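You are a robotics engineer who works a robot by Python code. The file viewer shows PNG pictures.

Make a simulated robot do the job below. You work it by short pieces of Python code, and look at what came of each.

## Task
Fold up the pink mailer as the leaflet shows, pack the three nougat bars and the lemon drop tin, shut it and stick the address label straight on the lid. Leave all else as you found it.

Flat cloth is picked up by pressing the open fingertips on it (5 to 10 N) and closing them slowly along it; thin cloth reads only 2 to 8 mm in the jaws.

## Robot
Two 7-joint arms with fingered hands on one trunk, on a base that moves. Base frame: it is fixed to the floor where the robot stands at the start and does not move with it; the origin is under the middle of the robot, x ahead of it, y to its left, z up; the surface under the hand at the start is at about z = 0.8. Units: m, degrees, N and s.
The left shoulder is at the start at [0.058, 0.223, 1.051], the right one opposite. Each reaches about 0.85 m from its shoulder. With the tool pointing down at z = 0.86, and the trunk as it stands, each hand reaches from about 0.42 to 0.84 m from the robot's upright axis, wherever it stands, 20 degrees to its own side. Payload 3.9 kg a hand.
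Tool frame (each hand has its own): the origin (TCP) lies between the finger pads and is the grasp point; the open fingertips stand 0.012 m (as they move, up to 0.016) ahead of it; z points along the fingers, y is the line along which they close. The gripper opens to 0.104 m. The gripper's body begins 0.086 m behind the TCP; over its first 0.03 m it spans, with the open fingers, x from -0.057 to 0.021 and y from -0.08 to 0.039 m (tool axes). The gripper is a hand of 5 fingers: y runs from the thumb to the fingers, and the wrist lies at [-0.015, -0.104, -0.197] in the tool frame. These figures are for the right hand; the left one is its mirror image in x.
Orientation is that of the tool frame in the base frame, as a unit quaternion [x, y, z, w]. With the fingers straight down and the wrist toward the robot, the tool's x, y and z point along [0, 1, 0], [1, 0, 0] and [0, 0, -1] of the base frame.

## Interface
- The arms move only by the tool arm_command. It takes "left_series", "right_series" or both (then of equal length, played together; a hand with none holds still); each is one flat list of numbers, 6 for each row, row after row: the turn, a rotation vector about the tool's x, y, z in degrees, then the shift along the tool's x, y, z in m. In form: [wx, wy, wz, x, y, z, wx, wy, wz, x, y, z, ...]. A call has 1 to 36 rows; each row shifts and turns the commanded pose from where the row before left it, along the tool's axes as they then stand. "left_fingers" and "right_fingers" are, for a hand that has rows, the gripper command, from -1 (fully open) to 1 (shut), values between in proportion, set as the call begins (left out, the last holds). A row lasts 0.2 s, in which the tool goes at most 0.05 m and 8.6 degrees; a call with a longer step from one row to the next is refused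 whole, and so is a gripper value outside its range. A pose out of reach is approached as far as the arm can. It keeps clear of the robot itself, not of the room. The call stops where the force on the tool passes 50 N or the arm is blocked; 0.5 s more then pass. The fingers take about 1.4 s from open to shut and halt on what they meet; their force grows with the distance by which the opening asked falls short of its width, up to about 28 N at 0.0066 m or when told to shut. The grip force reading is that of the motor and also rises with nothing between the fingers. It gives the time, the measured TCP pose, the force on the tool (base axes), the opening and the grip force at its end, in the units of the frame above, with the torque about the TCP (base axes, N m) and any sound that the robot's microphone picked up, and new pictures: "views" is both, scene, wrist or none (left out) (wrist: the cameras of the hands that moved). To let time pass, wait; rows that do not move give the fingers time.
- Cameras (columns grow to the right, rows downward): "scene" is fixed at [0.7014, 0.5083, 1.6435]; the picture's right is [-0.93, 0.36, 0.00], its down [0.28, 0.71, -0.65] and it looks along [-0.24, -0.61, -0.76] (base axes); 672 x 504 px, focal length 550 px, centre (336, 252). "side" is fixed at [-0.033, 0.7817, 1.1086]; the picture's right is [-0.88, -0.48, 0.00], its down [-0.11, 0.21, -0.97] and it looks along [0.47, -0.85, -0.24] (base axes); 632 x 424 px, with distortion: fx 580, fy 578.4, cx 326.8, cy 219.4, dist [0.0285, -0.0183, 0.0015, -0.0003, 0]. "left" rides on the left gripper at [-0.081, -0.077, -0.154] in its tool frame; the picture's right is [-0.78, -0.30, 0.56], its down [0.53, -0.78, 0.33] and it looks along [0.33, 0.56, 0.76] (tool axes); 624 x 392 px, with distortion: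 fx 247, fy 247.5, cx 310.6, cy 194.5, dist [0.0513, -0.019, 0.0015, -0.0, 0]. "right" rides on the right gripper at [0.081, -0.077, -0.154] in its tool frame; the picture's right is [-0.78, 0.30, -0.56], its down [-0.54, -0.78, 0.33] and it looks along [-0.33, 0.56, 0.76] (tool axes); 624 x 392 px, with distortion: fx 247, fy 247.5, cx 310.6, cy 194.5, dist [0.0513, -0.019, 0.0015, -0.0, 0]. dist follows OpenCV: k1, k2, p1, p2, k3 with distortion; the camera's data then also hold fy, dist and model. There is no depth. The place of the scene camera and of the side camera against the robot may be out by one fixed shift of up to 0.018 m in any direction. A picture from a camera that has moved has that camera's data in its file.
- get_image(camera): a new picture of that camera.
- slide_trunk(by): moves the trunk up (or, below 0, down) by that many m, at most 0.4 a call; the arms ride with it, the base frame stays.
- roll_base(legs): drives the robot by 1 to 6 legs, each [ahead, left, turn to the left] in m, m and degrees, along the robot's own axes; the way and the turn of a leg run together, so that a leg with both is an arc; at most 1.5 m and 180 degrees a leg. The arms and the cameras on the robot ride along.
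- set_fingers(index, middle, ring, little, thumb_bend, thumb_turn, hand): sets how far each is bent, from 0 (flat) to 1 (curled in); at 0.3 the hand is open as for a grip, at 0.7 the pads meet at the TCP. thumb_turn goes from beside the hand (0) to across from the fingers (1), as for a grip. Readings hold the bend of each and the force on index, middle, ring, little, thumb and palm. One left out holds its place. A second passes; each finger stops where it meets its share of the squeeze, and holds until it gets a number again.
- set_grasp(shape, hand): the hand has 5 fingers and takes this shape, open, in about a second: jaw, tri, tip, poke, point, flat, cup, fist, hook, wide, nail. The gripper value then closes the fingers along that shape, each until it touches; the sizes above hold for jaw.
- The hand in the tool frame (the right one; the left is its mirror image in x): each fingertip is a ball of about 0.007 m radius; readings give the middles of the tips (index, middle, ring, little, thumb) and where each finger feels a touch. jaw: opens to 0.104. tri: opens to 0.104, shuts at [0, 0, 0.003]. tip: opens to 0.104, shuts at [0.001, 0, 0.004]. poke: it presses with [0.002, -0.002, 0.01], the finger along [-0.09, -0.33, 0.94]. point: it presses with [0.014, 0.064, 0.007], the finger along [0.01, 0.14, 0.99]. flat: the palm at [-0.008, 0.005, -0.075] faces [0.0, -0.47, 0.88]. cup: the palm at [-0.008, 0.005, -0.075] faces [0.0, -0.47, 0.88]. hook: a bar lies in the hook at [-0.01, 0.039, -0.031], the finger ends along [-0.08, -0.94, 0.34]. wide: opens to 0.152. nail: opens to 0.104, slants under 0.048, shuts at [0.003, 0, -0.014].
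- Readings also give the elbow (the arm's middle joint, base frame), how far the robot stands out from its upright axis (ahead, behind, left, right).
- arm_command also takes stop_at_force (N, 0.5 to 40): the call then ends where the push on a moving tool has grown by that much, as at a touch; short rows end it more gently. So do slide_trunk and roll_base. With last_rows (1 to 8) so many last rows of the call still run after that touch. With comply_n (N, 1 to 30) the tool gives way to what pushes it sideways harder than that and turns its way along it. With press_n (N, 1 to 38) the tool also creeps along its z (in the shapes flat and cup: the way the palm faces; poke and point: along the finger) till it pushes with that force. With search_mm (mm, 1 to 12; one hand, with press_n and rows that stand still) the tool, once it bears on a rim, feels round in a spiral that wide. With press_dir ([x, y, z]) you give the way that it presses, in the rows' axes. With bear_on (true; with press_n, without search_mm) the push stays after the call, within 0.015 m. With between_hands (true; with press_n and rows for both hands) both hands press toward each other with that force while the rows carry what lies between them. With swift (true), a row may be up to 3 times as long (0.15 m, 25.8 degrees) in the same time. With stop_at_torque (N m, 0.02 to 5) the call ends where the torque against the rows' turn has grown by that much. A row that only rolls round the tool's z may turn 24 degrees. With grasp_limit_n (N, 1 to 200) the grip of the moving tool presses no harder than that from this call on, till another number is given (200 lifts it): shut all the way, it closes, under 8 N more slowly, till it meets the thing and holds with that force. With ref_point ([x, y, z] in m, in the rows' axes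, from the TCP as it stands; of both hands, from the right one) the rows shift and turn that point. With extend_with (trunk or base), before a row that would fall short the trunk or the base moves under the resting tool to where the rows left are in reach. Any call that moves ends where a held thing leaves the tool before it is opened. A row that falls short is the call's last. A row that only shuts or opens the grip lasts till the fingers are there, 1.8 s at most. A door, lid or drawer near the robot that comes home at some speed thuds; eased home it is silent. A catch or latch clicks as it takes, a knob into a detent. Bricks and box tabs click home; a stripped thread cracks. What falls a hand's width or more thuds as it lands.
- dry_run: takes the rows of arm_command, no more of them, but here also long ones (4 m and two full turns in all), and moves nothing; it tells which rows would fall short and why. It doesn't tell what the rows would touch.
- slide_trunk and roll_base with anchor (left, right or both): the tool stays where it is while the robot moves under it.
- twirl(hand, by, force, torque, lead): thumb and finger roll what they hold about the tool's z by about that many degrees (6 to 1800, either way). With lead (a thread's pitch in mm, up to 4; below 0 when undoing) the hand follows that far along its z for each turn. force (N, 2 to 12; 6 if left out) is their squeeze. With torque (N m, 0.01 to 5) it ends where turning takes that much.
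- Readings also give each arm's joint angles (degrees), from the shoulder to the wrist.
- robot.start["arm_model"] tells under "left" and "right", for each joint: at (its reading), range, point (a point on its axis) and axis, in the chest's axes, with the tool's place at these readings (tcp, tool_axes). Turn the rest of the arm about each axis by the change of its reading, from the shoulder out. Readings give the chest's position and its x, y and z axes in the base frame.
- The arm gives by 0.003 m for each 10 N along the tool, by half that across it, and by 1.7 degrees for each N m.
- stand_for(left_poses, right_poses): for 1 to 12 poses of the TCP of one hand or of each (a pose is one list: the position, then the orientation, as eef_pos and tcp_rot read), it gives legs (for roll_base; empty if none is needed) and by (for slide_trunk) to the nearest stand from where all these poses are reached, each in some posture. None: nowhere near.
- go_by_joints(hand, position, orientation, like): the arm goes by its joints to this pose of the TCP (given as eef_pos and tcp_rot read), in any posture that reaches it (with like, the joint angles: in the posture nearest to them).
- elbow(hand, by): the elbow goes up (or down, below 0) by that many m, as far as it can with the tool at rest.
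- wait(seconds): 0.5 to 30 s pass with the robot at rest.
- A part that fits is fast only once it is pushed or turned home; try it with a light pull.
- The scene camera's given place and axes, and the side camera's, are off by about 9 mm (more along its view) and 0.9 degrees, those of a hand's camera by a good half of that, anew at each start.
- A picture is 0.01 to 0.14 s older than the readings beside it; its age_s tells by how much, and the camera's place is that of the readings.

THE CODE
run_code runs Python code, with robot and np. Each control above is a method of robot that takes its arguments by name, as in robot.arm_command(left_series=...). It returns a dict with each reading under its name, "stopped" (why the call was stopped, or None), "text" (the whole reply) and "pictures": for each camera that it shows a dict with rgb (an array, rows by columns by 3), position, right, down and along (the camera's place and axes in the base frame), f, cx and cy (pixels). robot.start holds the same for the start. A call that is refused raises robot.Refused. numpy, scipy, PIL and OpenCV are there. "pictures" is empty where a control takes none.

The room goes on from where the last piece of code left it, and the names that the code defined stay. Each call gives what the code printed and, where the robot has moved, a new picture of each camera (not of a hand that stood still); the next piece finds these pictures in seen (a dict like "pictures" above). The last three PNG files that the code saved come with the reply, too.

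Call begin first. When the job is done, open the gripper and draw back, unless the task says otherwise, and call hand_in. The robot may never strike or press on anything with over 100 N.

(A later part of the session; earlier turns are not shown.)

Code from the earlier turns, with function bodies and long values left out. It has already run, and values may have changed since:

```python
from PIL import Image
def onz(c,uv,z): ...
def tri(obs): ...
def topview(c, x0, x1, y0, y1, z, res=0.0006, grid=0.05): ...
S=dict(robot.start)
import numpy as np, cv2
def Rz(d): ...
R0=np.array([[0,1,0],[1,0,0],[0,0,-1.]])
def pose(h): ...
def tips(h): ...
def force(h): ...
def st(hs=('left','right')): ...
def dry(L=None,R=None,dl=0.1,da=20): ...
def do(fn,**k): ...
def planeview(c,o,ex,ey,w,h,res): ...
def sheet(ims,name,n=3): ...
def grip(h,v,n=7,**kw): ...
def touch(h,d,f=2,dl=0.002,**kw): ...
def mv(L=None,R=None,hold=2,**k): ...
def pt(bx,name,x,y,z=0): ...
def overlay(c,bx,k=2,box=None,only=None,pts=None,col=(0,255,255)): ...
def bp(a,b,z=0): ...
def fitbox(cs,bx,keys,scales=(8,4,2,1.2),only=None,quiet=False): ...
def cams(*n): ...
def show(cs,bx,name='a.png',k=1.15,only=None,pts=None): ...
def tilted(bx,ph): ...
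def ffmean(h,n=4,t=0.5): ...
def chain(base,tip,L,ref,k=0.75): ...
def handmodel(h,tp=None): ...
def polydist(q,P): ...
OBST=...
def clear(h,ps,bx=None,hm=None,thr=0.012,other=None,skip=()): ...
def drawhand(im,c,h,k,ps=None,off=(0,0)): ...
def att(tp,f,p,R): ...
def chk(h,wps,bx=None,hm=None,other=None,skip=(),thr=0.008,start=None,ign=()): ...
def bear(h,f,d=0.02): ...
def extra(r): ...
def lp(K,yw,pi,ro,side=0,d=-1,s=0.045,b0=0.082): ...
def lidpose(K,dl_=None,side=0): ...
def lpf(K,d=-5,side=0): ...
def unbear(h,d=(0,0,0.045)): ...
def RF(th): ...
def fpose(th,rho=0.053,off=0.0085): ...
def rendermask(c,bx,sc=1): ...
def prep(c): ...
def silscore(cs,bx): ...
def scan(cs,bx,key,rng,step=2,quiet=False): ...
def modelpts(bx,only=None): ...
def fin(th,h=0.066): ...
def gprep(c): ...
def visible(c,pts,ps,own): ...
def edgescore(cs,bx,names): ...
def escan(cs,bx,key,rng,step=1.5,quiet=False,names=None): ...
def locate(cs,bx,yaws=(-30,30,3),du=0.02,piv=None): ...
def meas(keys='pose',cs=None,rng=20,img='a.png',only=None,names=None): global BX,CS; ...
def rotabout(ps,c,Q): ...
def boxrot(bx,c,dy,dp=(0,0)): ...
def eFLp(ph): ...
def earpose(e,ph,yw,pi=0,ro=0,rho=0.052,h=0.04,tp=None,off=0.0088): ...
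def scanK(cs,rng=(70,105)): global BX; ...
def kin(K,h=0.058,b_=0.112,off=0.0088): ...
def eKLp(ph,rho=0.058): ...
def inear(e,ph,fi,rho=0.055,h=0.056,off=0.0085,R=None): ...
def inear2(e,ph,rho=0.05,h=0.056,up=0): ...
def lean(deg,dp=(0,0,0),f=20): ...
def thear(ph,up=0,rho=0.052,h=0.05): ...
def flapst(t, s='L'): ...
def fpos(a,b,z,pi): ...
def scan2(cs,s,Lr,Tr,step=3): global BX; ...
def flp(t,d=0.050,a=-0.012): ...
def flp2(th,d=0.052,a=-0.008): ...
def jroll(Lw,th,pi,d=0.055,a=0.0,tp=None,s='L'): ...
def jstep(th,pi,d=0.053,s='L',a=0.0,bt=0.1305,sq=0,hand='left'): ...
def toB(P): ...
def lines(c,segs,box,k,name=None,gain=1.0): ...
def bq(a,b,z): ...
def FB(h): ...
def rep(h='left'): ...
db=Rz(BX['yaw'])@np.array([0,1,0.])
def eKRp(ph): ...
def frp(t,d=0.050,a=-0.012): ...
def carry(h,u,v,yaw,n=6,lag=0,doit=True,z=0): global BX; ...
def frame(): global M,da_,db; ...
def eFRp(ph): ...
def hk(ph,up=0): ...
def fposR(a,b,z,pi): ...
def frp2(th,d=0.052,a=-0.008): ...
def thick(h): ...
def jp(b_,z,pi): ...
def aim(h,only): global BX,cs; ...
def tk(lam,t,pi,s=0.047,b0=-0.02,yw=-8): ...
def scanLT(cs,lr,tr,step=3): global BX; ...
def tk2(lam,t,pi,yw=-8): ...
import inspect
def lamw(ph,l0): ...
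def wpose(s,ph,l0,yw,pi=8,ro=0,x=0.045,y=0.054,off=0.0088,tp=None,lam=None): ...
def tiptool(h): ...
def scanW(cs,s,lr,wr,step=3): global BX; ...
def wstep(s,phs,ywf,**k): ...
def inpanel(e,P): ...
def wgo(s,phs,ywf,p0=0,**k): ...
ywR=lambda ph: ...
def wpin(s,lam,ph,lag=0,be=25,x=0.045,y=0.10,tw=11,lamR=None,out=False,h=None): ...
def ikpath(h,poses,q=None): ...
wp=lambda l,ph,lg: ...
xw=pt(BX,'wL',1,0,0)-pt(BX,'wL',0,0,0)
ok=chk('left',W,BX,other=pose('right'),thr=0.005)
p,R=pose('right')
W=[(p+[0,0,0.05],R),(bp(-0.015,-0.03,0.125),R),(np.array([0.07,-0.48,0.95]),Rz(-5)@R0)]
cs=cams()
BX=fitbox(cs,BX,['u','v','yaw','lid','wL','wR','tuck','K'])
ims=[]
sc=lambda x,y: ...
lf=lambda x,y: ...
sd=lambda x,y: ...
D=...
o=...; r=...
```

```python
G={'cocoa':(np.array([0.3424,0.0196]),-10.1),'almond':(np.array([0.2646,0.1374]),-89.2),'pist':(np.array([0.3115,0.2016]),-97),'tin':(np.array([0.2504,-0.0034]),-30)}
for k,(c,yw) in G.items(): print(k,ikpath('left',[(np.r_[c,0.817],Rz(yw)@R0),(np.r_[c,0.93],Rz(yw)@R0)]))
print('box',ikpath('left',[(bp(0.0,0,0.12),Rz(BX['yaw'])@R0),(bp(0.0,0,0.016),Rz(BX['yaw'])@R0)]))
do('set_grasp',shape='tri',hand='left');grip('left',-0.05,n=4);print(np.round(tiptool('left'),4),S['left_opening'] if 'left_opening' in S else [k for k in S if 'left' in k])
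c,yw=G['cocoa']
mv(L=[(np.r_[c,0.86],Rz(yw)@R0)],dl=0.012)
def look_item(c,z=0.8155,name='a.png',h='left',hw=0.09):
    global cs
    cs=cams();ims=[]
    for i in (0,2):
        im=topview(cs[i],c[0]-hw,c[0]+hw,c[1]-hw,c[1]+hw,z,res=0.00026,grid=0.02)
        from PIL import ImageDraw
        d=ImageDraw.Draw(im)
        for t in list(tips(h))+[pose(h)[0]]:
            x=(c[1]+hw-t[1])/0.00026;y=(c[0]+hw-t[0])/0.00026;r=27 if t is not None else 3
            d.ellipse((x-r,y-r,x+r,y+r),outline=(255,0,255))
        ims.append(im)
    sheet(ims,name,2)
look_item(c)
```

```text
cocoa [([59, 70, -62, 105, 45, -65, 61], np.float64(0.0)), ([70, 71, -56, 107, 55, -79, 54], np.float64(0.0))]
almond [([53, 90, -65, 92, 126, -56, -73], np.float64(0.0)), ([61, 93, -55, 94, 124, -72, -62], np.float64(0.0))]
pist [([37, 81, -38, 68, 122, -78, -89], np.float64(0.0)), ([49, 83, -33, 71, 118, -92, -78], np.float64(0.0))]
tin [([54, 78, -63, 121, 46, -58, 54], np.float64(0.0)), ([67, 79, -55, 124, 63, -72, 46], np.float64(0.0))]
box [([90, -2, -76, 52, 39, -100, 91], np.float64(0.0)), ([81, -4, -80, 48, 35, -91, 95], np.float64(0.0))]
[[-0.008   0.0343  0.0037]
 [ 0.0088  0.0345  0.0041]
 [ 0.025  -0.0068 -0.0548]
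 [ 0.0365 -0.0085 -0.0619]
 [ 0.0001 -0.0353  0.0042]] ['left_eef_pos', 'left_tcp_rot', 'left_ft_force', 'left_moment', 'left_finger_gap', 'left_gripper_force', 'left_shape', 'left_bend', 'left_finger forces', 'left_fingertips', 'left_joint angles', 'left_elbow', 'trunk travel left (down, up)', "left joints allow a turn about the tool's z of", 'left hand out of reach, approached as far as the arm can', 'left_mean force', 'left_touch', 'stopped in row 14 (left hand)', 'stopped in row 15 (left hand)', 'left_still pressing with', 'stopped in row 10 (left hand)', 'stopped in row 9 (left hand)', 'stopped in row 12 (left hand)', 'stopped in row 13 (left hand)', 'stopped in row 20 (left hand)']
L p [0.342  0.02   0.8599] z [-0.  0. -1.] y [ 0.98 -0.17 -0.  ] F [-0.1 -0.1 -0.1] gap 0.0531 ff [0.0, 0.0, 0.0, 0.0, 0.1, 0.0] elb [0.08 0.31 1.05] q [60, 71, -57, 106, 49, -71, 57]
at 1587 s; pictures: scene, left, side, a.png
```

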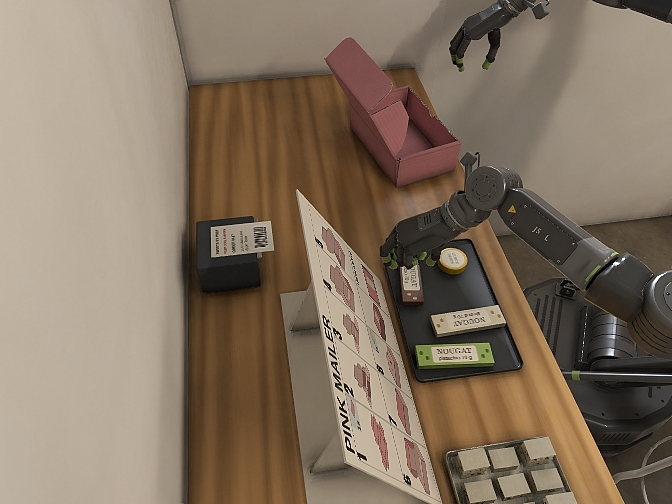

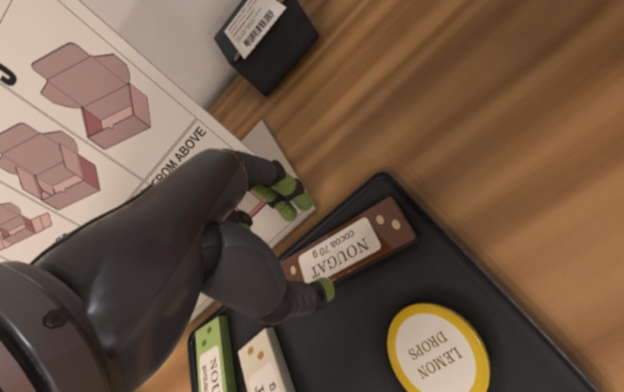

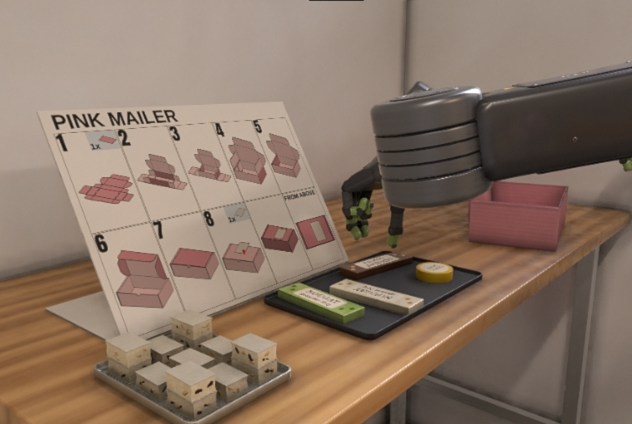

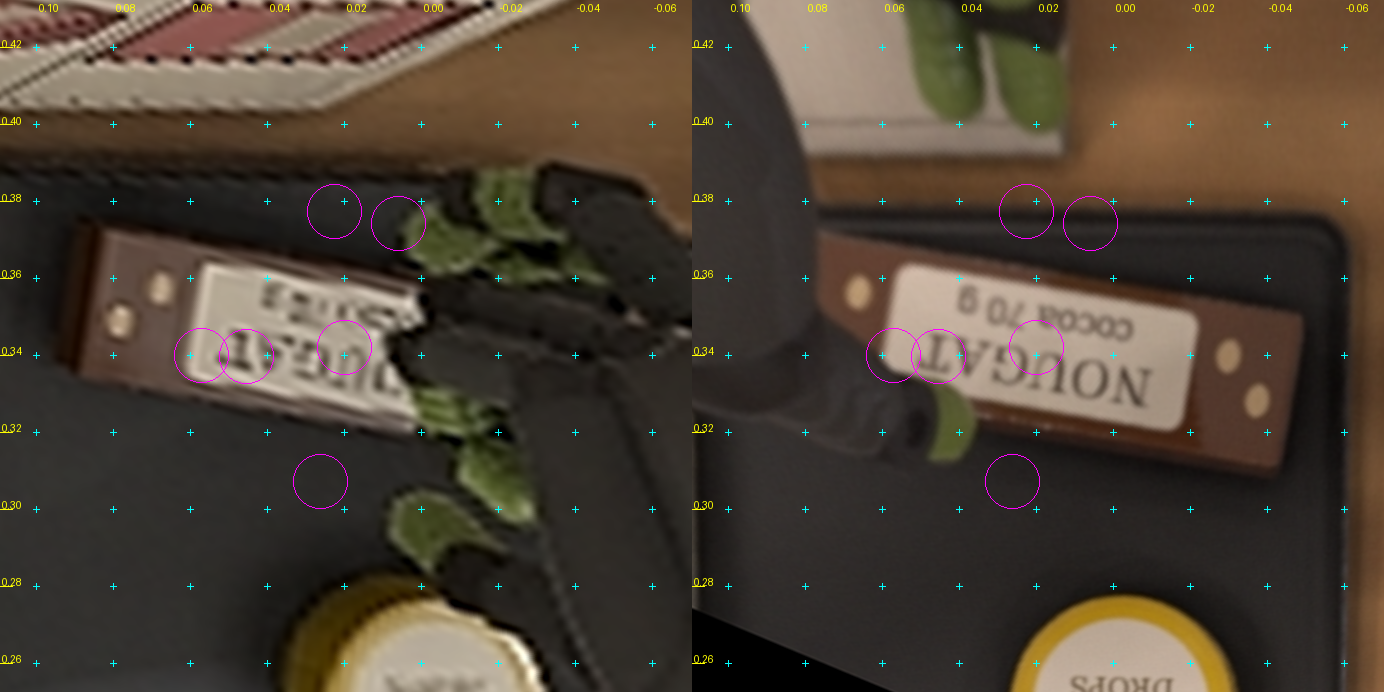

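```python
def pick(c,yw,zt=0.8155,f=8,h='left',zup=0.93):
    R=Rz(yw)@R0
    mv(L=[(np.r_[c,0.838],R)],dl=0.008,quiet=True)
    mv(L=[(np.r_[c,0.838],R)],quiet=True)
    r=touch(h,[0,0,-0.026],2,0.0015);print('touch',np.round(pose(h)[0],4),S['left_finger forces'])
    z=pose(h)[0][2]
    if z>zt+0.005: print('HIGH');return False
    mv(L=[(np.r_[c,z+0.0012],R)],dl=0.002,quiet=True)
    grip(h,1,n=8,grasp_limit_n=f);st()
    mv(L=[(np.r_[c,z+0.02],R)],dl=0.004,quiet=True);st()
    return True
c,yw=G['cocoa'];R=Rz(yw)@R0
cc=c-0.008*R[:2,0]-0.0042*R[:2,1]
if pick(cc,yw): look_item(c,z=pose('left')[0][2]-0.0012)
```

```text
STOPPED stopped in row 18 (left hand): the force on the tool changed by as much as was asked; the commanded pose now lies on the row's line, as far along as the tool got
touch [0.3372 0.0108 0.8169] [0.0, 1.9, 0.0, 0.1, 0.0, 0.0]
L p [0.3379 0.0131 0.8169] z [-0.   -0.01 -1.  ] y [ 0.98 -0.18 -0.  ] F [-0.9 -0.4 -0.1] gap 0.0354 ff [3.4, 3.5, 0.0, 0.0, 7.0, 0.0] elb [0.08 0.31 1.03] q [55, 69, -58, 105, 44, -66, 61]
R p [ 0.0682 -0.4823  0.9399] z [-0.01 -0.   -1.  ] y [ 1.   -0.09 -0.01] F [-0.2  0.6 -0.5] gap 0.0438 ff [0.1, 0.1, 0.0, 0.0, 0.1, 0.1] elb [-0.31 -0.59  1.06] q [81, 47, -66, 106, 66, -73, 29]
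L p [0.3365 0.0126 0.836 ] z [-0.  0. -1.] y [ 0.99 -0.17 -0.  ] F [-0.5  0.2  0. ] gap 0.0351 ff [3.5, 3.5, 0.0, 0.1, 7.0, 0.1] elb [0.09 0.31 1.04] q [57, 69, -57, 106, 46, -70, 60]
R p [ 0.0683 -0.4824  0.9399] z [-0.01 -0.   -1.  ] y [ 1.   -0.09 -0.01] F [-0.6  1.1 -0.3] gap 0.0438 ff [0.0, 0.0, 0.0, 0.0, 0.0, 0.1] elb [-0.31 -0.59  1.06] q [81, 47, -66, 106, 66, -73, 29]
at 1598 s; pictures: scene, left, side, a.png
```

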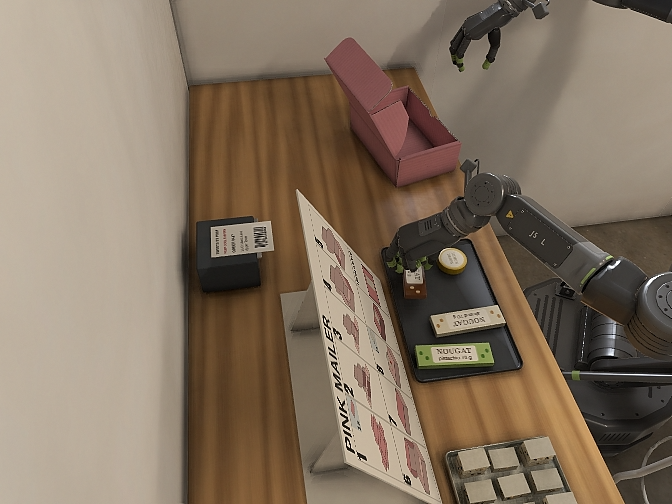

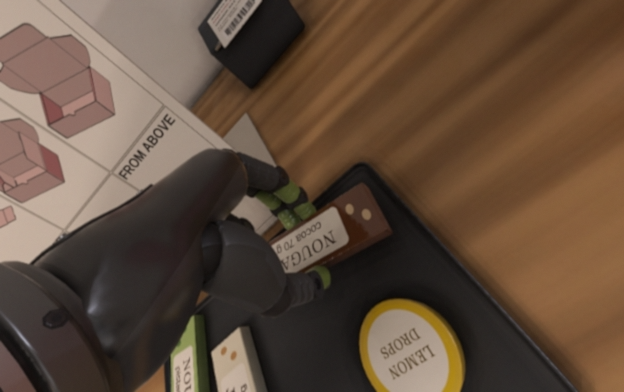

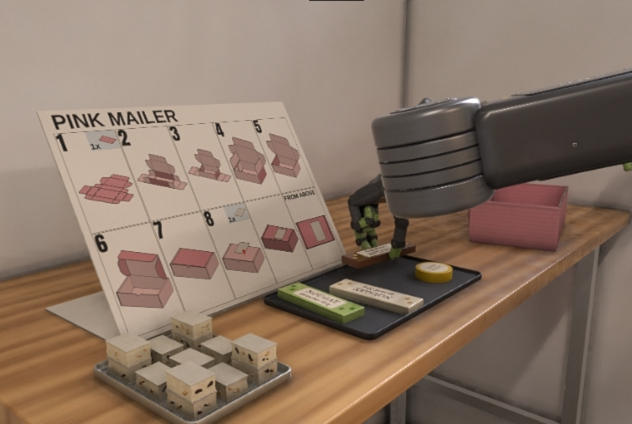

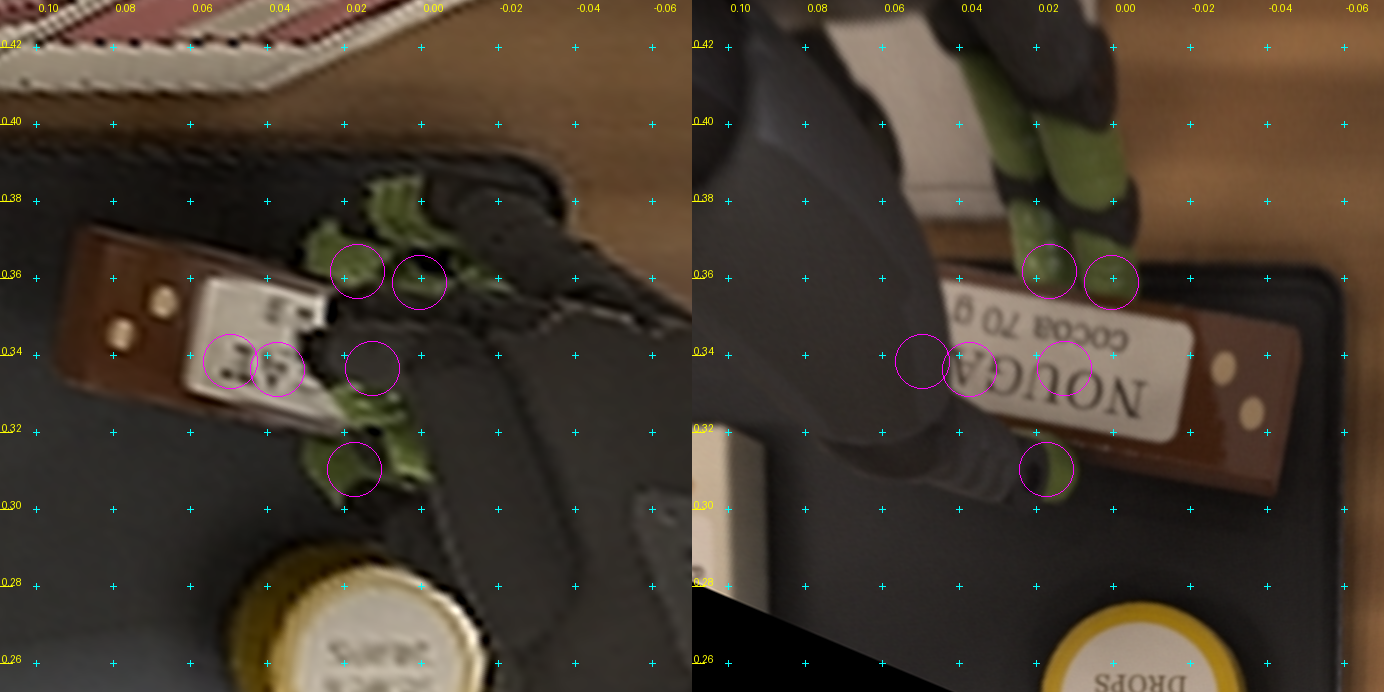

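```python
def tobox(zs,dx=0.0,a=0.002,b=0.0,mid=None):
    p,R=pose('left');Rb=Rz(BX['yaw'])@R0
    W=[(np.r_[p[:2],0.90],R),(np.array([0.25,-0.07,0.93]),Rz(mid if mid is not None else -5)@R0),(bp(-0.05,0.12,0.13),Rz(BX['yaw']-5)@R0),(bp(-0.03,b-dx,0.13),Rb),(bp(a,b-dx,0.12),Rb)]
    ok=chk('left',W+[(bp(a,b-dx,zs+0.02),Rb)],BX,other=pose('right'),thr=0.008,skip=('base',),start=(p+[0,0,0.02],R));r=dry(L=W+[(bp(a,b-dx,zs+0.01),Rb)])
    if not ok or 'fall short' in r['text']: return False
    mv(L=W[:1],dl=0.01,quiet=True);mv(L=W[1:],dl=0.015,da=4)
    return True
def place(zs,dx=0.0,a=0.002,b=0.0,op=-0.05):
    Rb=Rz(BX['yaw'])@R0;P=bp(a,b-dx,0)
    mv(L=[(P+[0,0,zs+0.027],Rb)],dl=0.008,quiet=True);mv(L=[(P+[0,0,zs+0.025],Rb)],quiet=True)
    touch('left',[0,0,-0.02],2,0.0012);print('down at',np.round(toB(pose('left')[0]),4),np.round(force('left'),1))
    z=pose('left')[0][2]-BX['z']
    if z>zs+0.021: print('HIGH');return False
    mv(L=[(P+[0,0,z+0.0005],Rb)],quiet=True)
    grip('left',op,n=5)
    mv(L=[(P+[0,0,0.12],Rb)],dl=0.008,quiet=True)
    return True
if tobox(0.002,dx=0.008):
    cs=cams();BX=fitbox(cs,BX,['u','v','yaw','lid']);frame();st()
    place(0.002,dx=0.008)
    cs=cams();show(cs,BX,'a.png')
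```

```text
wp 0 ik 0.0 elb  [(-1, 'middleP', 'leaf1'), (0, 'middleM', 'leaf1')]
chk left see above
every row is in reach
left fingertips at the last pose, as now bent (base frame): [[0.216, -0.428, 0.81], [0.215, -0.412, 0.81], [0.185, -0.397, 0.879], [0.185, -0.385, 0.885], [0.166, -0.423, 0.811]]
at 1598 s; pictures: scene, side
```

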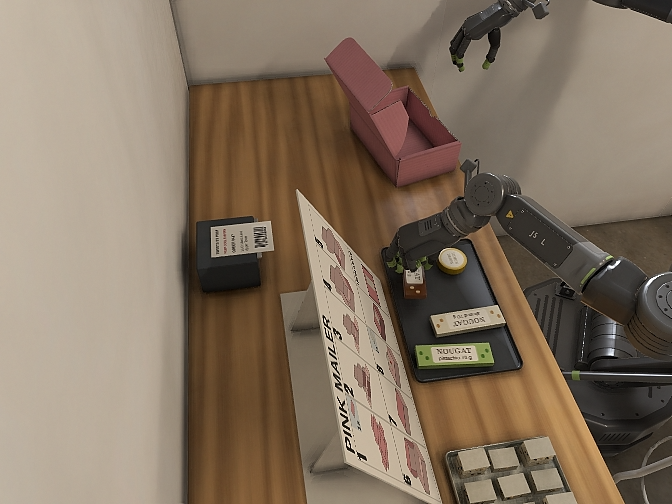

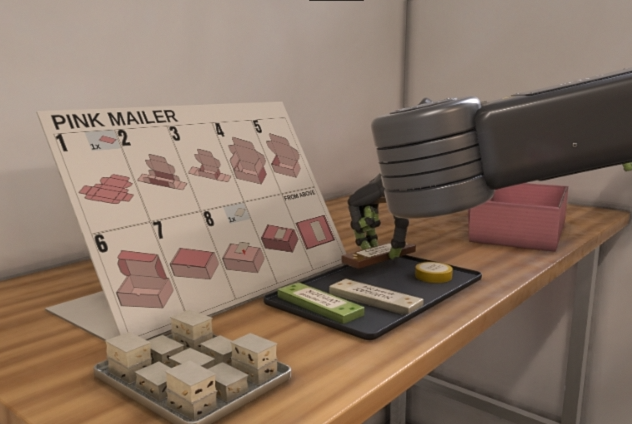

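```python
OBST['leaf0']=([0.397,0.008,0.8],[0.6,0.43,0.845]);OBST['leaf1']=([0.417,0.008,0.845],[0.6,0.43,0.92])
if tobox(0.002,dx=0.008):
    cs=cams();BX=fitbox(cs,BX,['u','v','yaw','lid']);frame();st()
    place(0.002,dx=0.008)
    cs=cams();show(cs,BX,'a.png')
```

```text
chk left ok
every row is in reach
left fingertips at the last pose, as now bent (base frame): [[0.216, -0.428, 0.81], [0.215, -0.412, 0.81], [0.185, -0.397, 0.879], [0.185, -0.385, 0.885], [0.166, -0.423, 0.811]]
L p [ 0.2655 -0.3785  0.9236] z [ 0.  0. -1.] y [0.97 0.24 0.  ] F [-0.7  0.7  0.8] gap 0.0361 ff [3.5, 4.2, 0.0, 0.0, 7.7, 0.0] elb [ 0.1  -0.09  1.13] q [100, -2, -96, 50, 61, -92, 97]
  err left [-0.0003  0.0009  0.0021] 0.2
fit {'u': 0.2623, 'v': -0.3737, 'yaw': 13.8, 'lid': -22.7} inl [349, 825, 1390, 319] / [524, 902, 1757, 918] med 0.47
L p [ 0.2655 -0.3785  0.9236] z [ 0.  0. -1.] y [0.97 0.24 0.  ] F [-0.7  0.7  0.8] gap 0.0361 ff [3.5, 4.2, 0.0, 0.0, 7.7, 0.0] elb [ 0.1  -0.09  1.13] q [100, -2, -96, 50, 61, -92, 97]
R p [ 0.067  -0.4843  0.9399] z [-0. -0. -1.] y [ 1.   -0.09 -0.  ] F [-0.2  1.3  0.5] gap 0.0438 ff [0.0, 0.0, 0.0, 0.1, 0.1, 0.0] elb [-0.31 -0.59  1.06] q [81, 47, -65, 106, 66, -74, 30]
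STOPPED stopped in row 13 (left hand): the force on the tool changed by as much as was asked; the commanded pose now lies on the row's line, as far along as the tool got
down at [[ 0.002  -0.0093  0.0143]] [-0.1  0.6  0.4]
at 1621 s; pictures: scene, left, side, a.png
```

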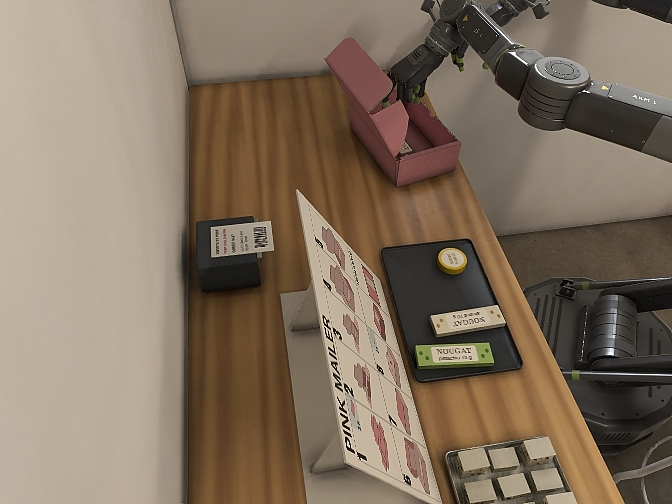

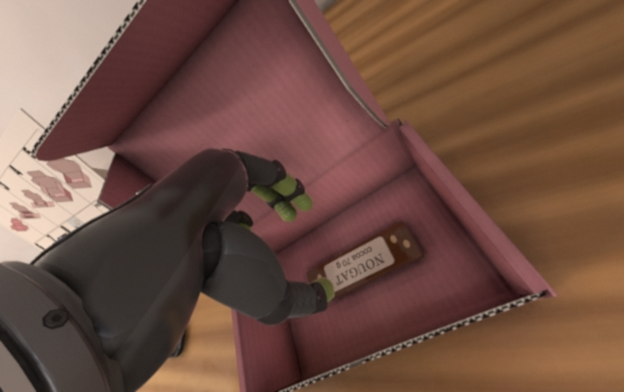

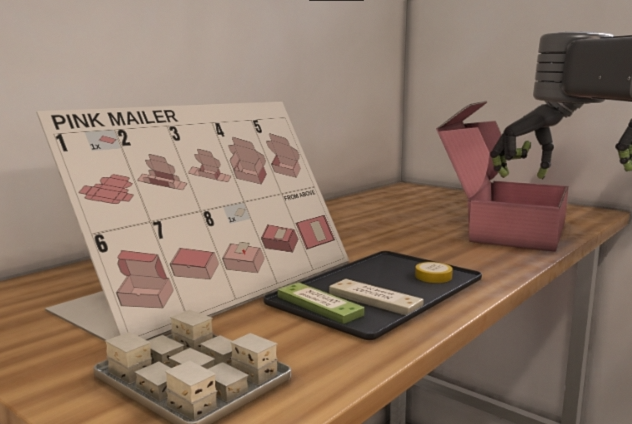

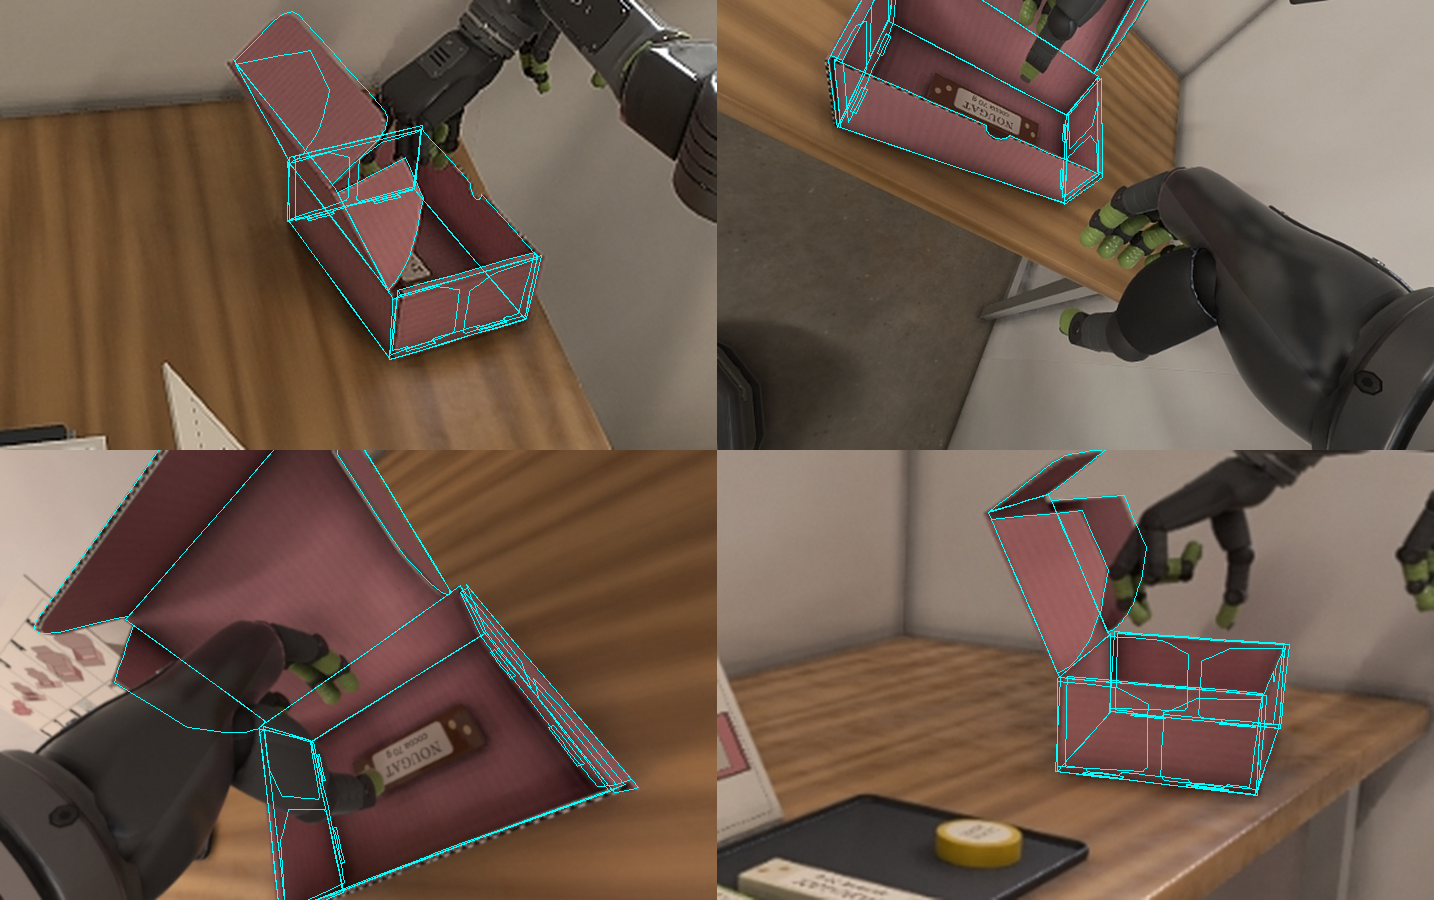

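```python
def frombox(c,yw):
    Rb=Rz(BX['yaw'])@R0
    W=[(bp(-0.04,0.0,0.13),Rb),(bp(-0.055,0.12,0.13),Rz(BX['yaw']-8)@R0),(np.array([0.24,-0.07,0.93]),Rz(yw/2)@R0),(np.r_[c,0.90],Rz(yw)@R0),(np.r_[c,0.855],Rz(yw)@R0)]
    ok=chk('left',W,BX,other=pose('right'),thr=0.008);r=dry(L=W)
    if ok and 'fall short' not in r['text']:
        mv(L=W,dl=0.02,da=6);return True
c,yw=G['almond']
if frombox(c,yw): look_item(c)
```

```text
chk left ok
every row is in reach
left fingertips at the last pose, as now bent (base frame): [[0.271, 0.056, 0.853], [0.288, 0.053, 0.853], [0.311, 0.091, 0.912], [0.322, 0.091, 0.919], [0.291, 0.123, 0.854]]
L p [0.2641 0.1379 0.8575] z [ 0.01  0.   -1.  ] y [ 0.02 -1.   -0.  ] F [0.8 0.4 0.8] gap 0.0537 ff [0.0, 0.0, 0.0, 0.1, 0.0, 0.0] elb [0.01 0.38 1.11] q [88, 92, -92, 94, 124, -63, -68]
  err left [-0.0005  0.0005  0.0025] 0.5
at 1630 s; pictures: scene, left, side, a.png
```

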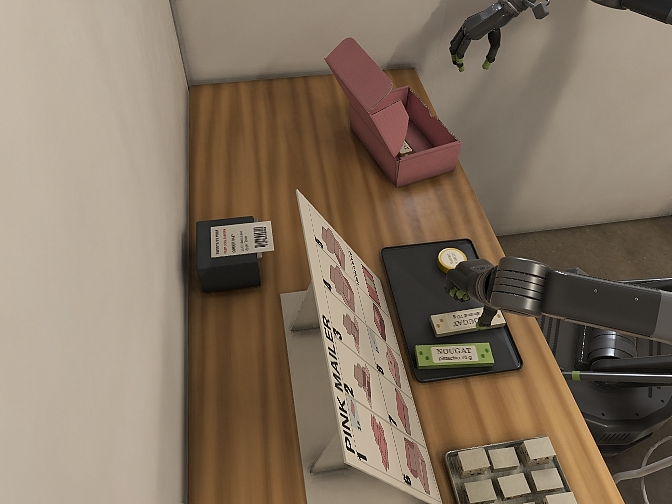

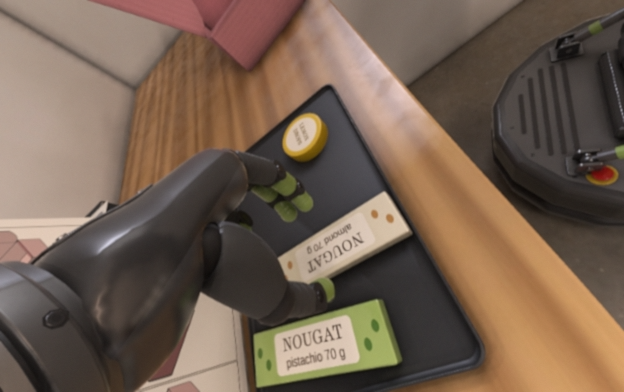

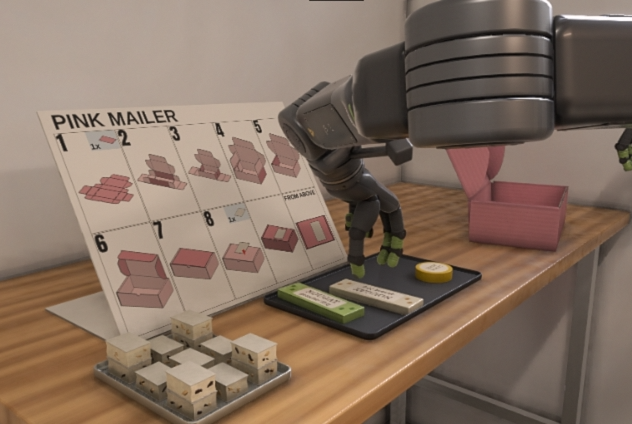

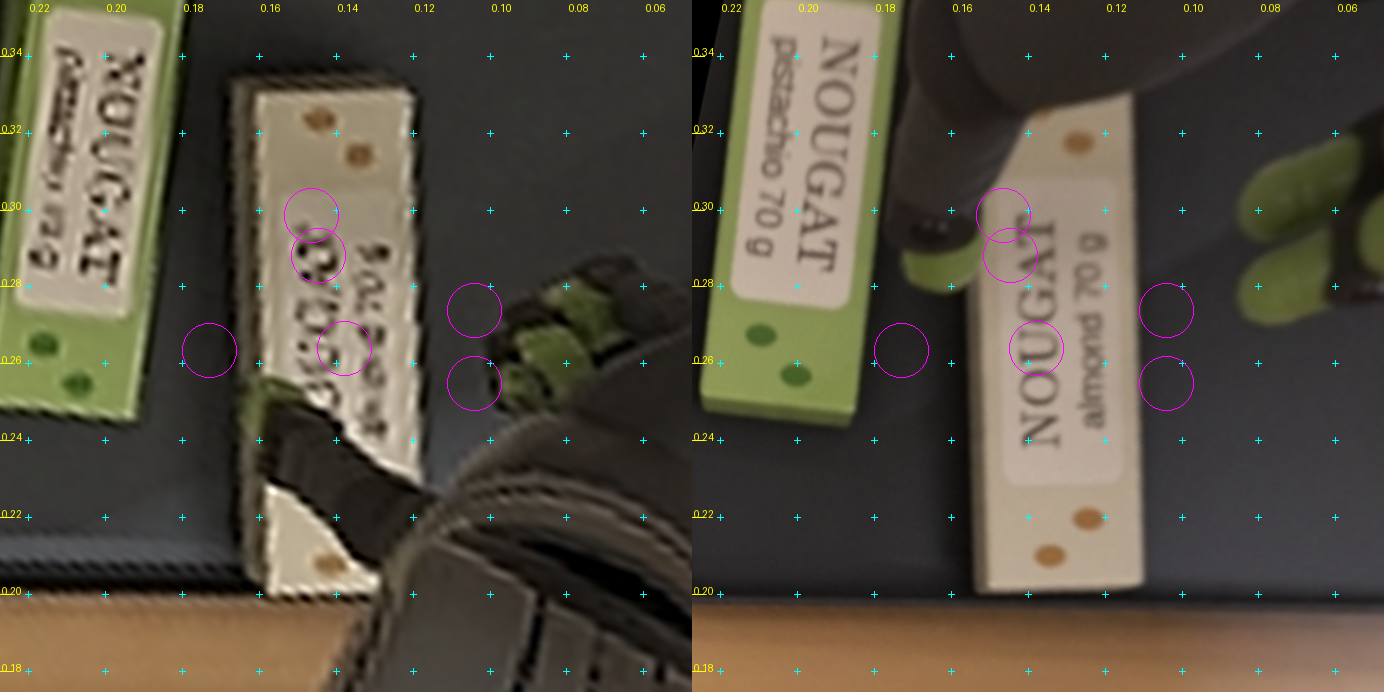

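```python
c=np.array([0.2655,0.1345]);yw=-88.7
if pick(c,yw):
    look_item(c,z=pose('left')[0][2]-0.0012,name='b.png')
    gap=S['left_finger_gap'];print(gap)
    if 0.033<gap<0.042 and tobox(0.014,mid=-40):
        cs=cams();BX=fitbox(cs,BX,['u','v','yaw','lid']);frame();st()
        look_item(bp(0,0)[:2],z=0.8155,name='a.png',hw=0.09)
```

```text
STOPPED stopped in row 18 (left hand): the force on the tool changed by as much as was asked; the commanded pose now lies on the row's line, as far along as the tool got
touch [0.2638 0.1356 0.8155] [0.0, 1.4, 0.0, 0.1, 0.2, 0.0]
L p [0.2659 0.1344 0.8169] z [ 0.01  0.   -1.  ] y [ 0.02 -1.   -0.  ] F [-0.2 -0.5  0.8] gap 0.0331 ff [4.1, 3.9, 0.1, 0.1, 8.1, 0.1] elb [0.02 0.38 1.1 ] q [84, 90, -95, 92, 126, -57, -72]
R p [ 0.069  -0.4819  0.9391] z [-0.01 -0.   -1.  ] y [ 1.   -0.09 -0.01] F [0.1 0.  0.3] gap 0.0438 ff [0.0, 0.0, 0.0, 0.0, 0.1, 0.0] elb [-0.31 -0.59  1.06] q [81, 47, -65, 106, 66, -74, 29]
L p [0.2639 0.1357 0.8365] z [-0.01 -0.01 -1.  ] y [ 0.03 -1.    0.01] F [ 0.4 -0.2 -0.8] gap 0.0329 ff [4.0, 4.0, 0.0, 0.0, 7.9, 0.0] elb [0.02 0.38 1.1 ] q [85, 91, -92, 92, 126, -60, -70]
R p [ 0.0691 -0.4819  0.9391] z [-0.01 -0.   -1.  ] y [ 1.   -0.09 -0.01] F [-0.1 -0.1 -0.2] gap 0.0438 ff [0.0, 0.0, 0.1, 0.0, 0.1, 0.0] elb [-0.31 -0.59  1.06] q [81, 47, -65, 106, 66, -74, 29]
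0.0329
at 1641 s; pictures: scene, left, side, b.png
```

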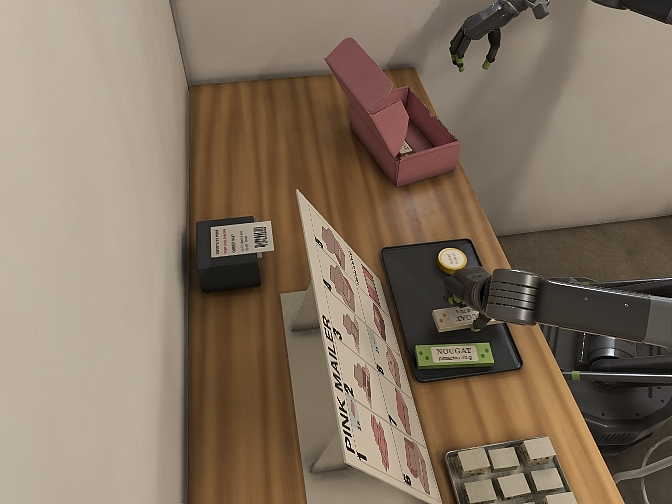

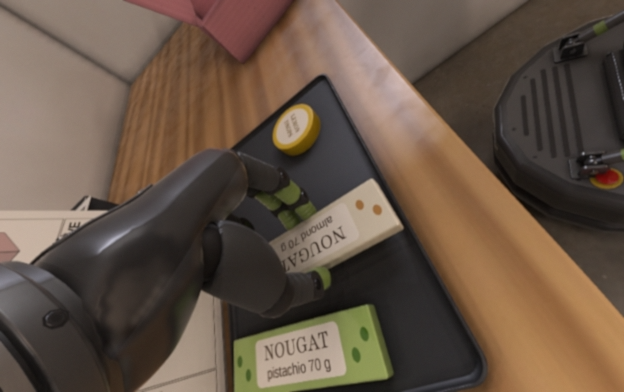

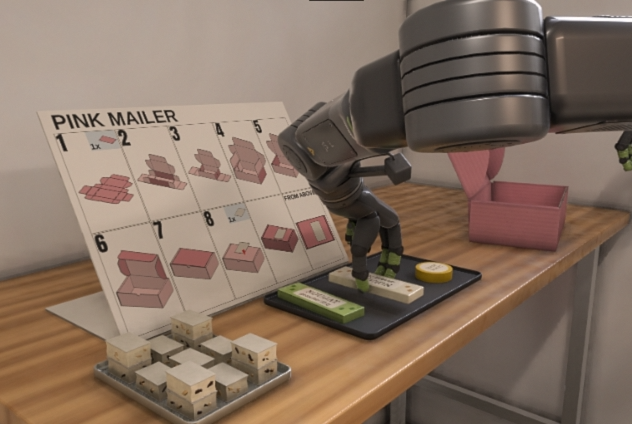

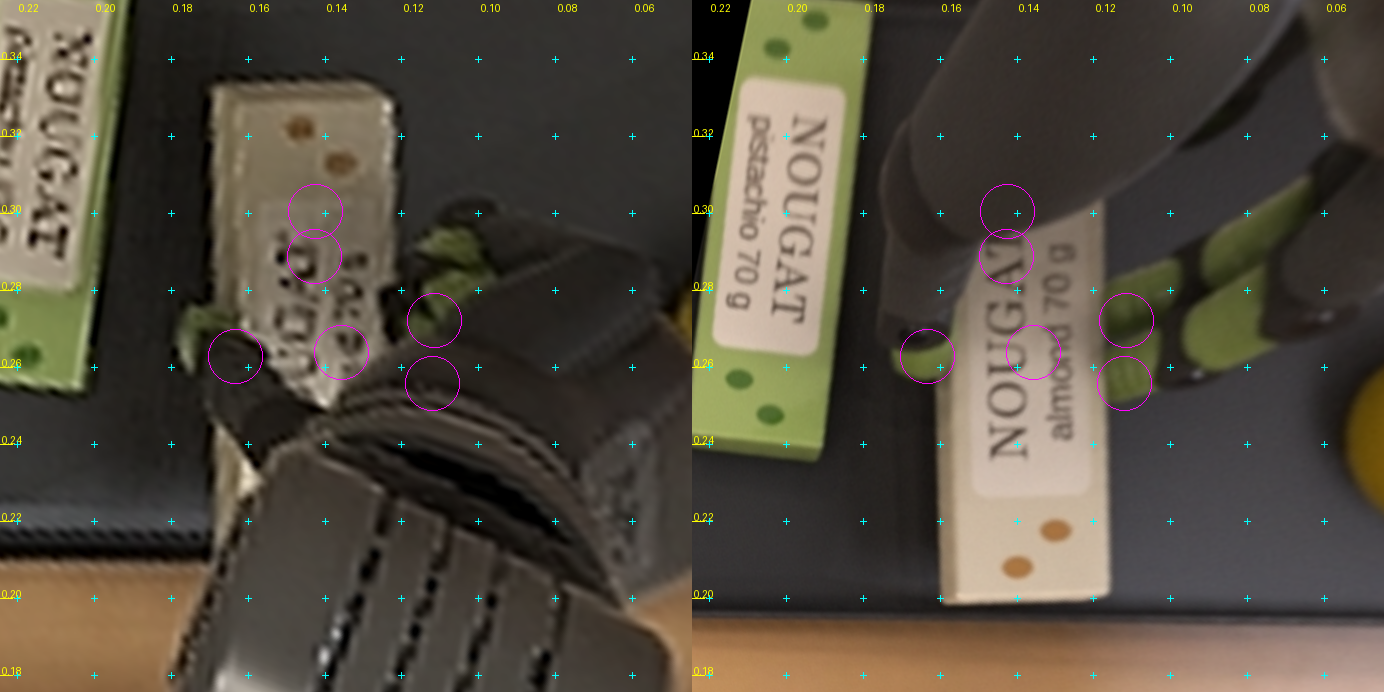

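```python
if tobox(0.014,mid=-40):
    cs=cams();BX=fitbox(cs,BX,['u','v','yaw','lid']);frame();st()
    place(0.013,a=0.003)
    look_item(bp(0,0)[:2],z=0.8275,name='a.png',hw=0.09)
```

```text
chk left ok
every row is in reach
left fingertips at the last pose, as now bent (base frame): [[0.216, -0.422, 0.818], [0.216, -0.407, 0.818], [0.185, -0.391, 0.887], [0.185, -0.379, 0.892], [0.165, -0.417, 0.819]]
L p [ 0.2642 -0.3734  0.9192] z [ 0.01 -0.   -1.  ] y [0.97 0.23 0.01] F [-0.  -0.3 -1. ] gap 0.0349 ff [3.8, 4.7, 0.1, 0.0, 8.5, 0.0] elb [ 0.11 -0.08  1.13] q [99, -1, -95, 53, 58, -93, 98]
  err left [-0.0001 -0.0002 -0.0023] 0.4
fit {'u': 0.2621, 'v': -0.3726, 'yaw': 14.2, 'lid': -23.4} inl [369, 723, 1040, 314] / [556, 883, 1611, 949] med 0.5
L p [ 0.2642 -0.3734  0.9192] z [ 0.01 -0.   -1.  ] y [0.97 0.23 0.01] F [-0.  -0.3 -1. ] gap 0.0349 ff [3.8, 4.7, 0.1, 0.0, 8.5, 0.0] elb [ 0.11 -0.08  1.13] q [99, -1, -95, 53, 58, -93, 98]
R p [ 0.0673 -0.484   0.9396] z [-0.01 -0.   -1.  ] y [ 1.   -0.09 -0.01] F [ 0.8 -0.1  0.3] gap 0.0438 ff [0.1, 0.0, 0.1, 0.1, 0.0, 0.0] elb [-0.31 -0.59  1.06] q [81, 47, -65, 106, 66, -74, 30]
STOPPED stopped in row 13 (left hand): the force on the tool changed by as much as was asked; the commanded pose now lies on the row's line, as far along as the tool got
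down at [[ 0.002  -0.0014  0.0258]] [ 0.2  0.2 -0.2]
at 1665 s; pictures: scene, left, side, a.png
```

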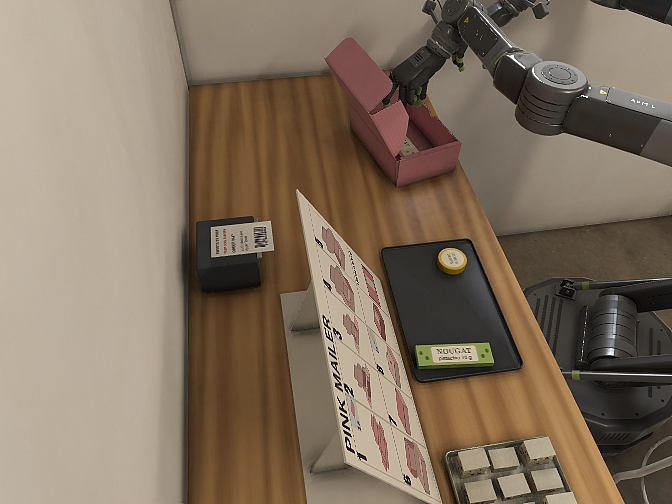

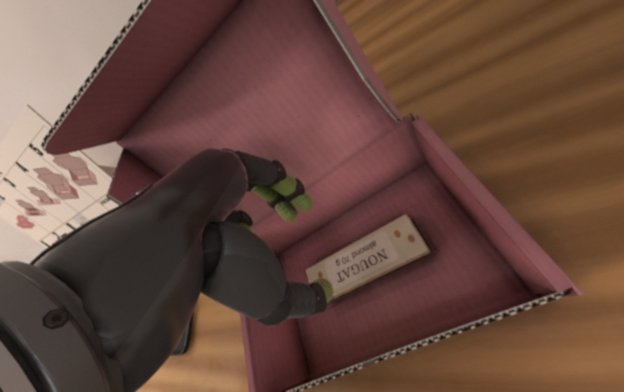

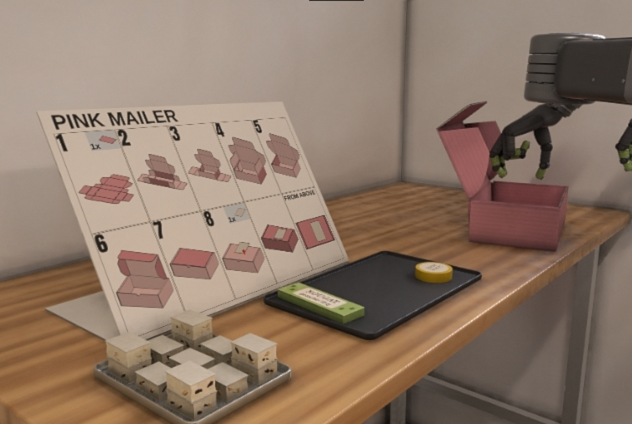

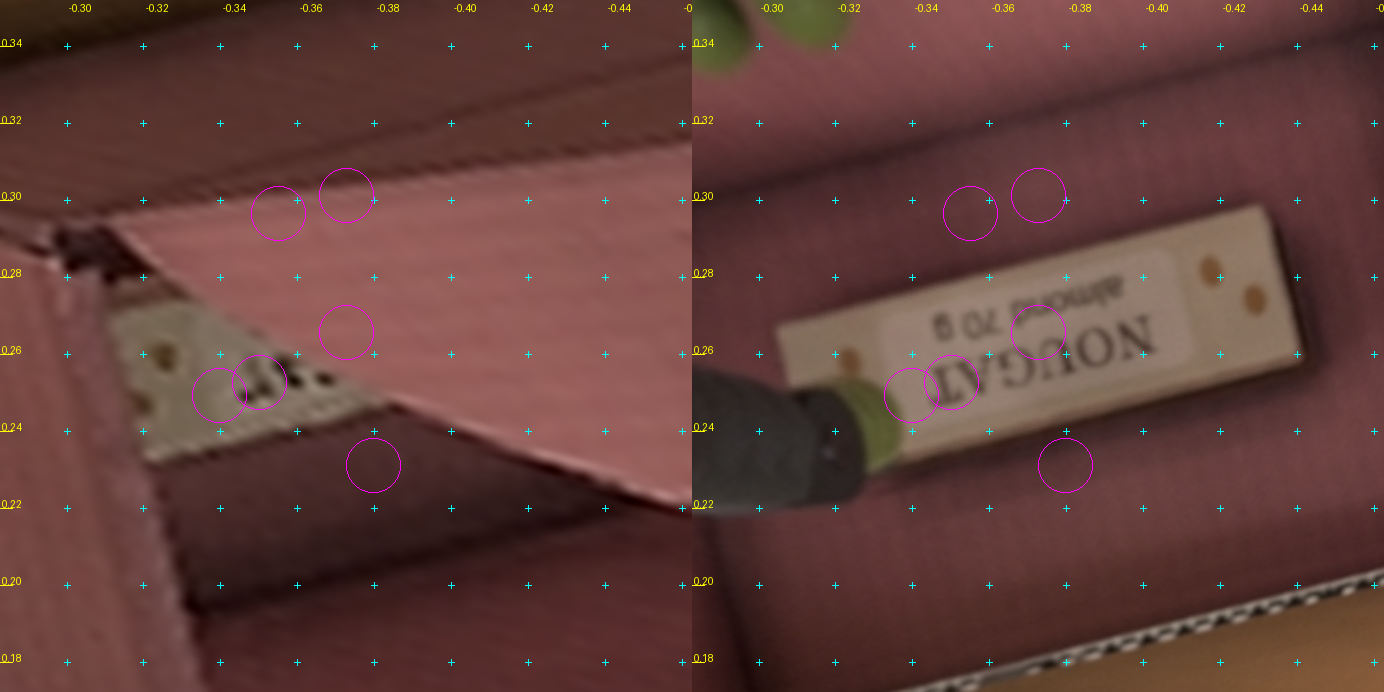

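```python
c,yw=G['pist']
if frombox(c,yw): look_item(c)
```

```text
chk left ok
every row is in reach
left fingertips at the last pose, as now bent (base frame): [[0.325, 0.113, 0.849], [0.342, 0.107, 0.849], [0.37, 0.142, 0.908], [0.38, 0.139, 0.915], [0.355, 0.175, 0.85]]
L p [0.3117 0.203  0.8531] z [ 0. -0. -1.] y [-0.12 -0.99  0.  ] F [ 0.8  0.  -0.2] gap 0.0539 ff [0.0, 0.0, 0.0, 0.0, 0.0, 0.0] elb [0.04 0.36 1.1 ] q [82, 85, -86, 70, 130, -78, -89]
  err left [ 0.0002  0.0014 -0.0019] 0.2
at 1675 s; pictures: scene, left, side, a.png
```

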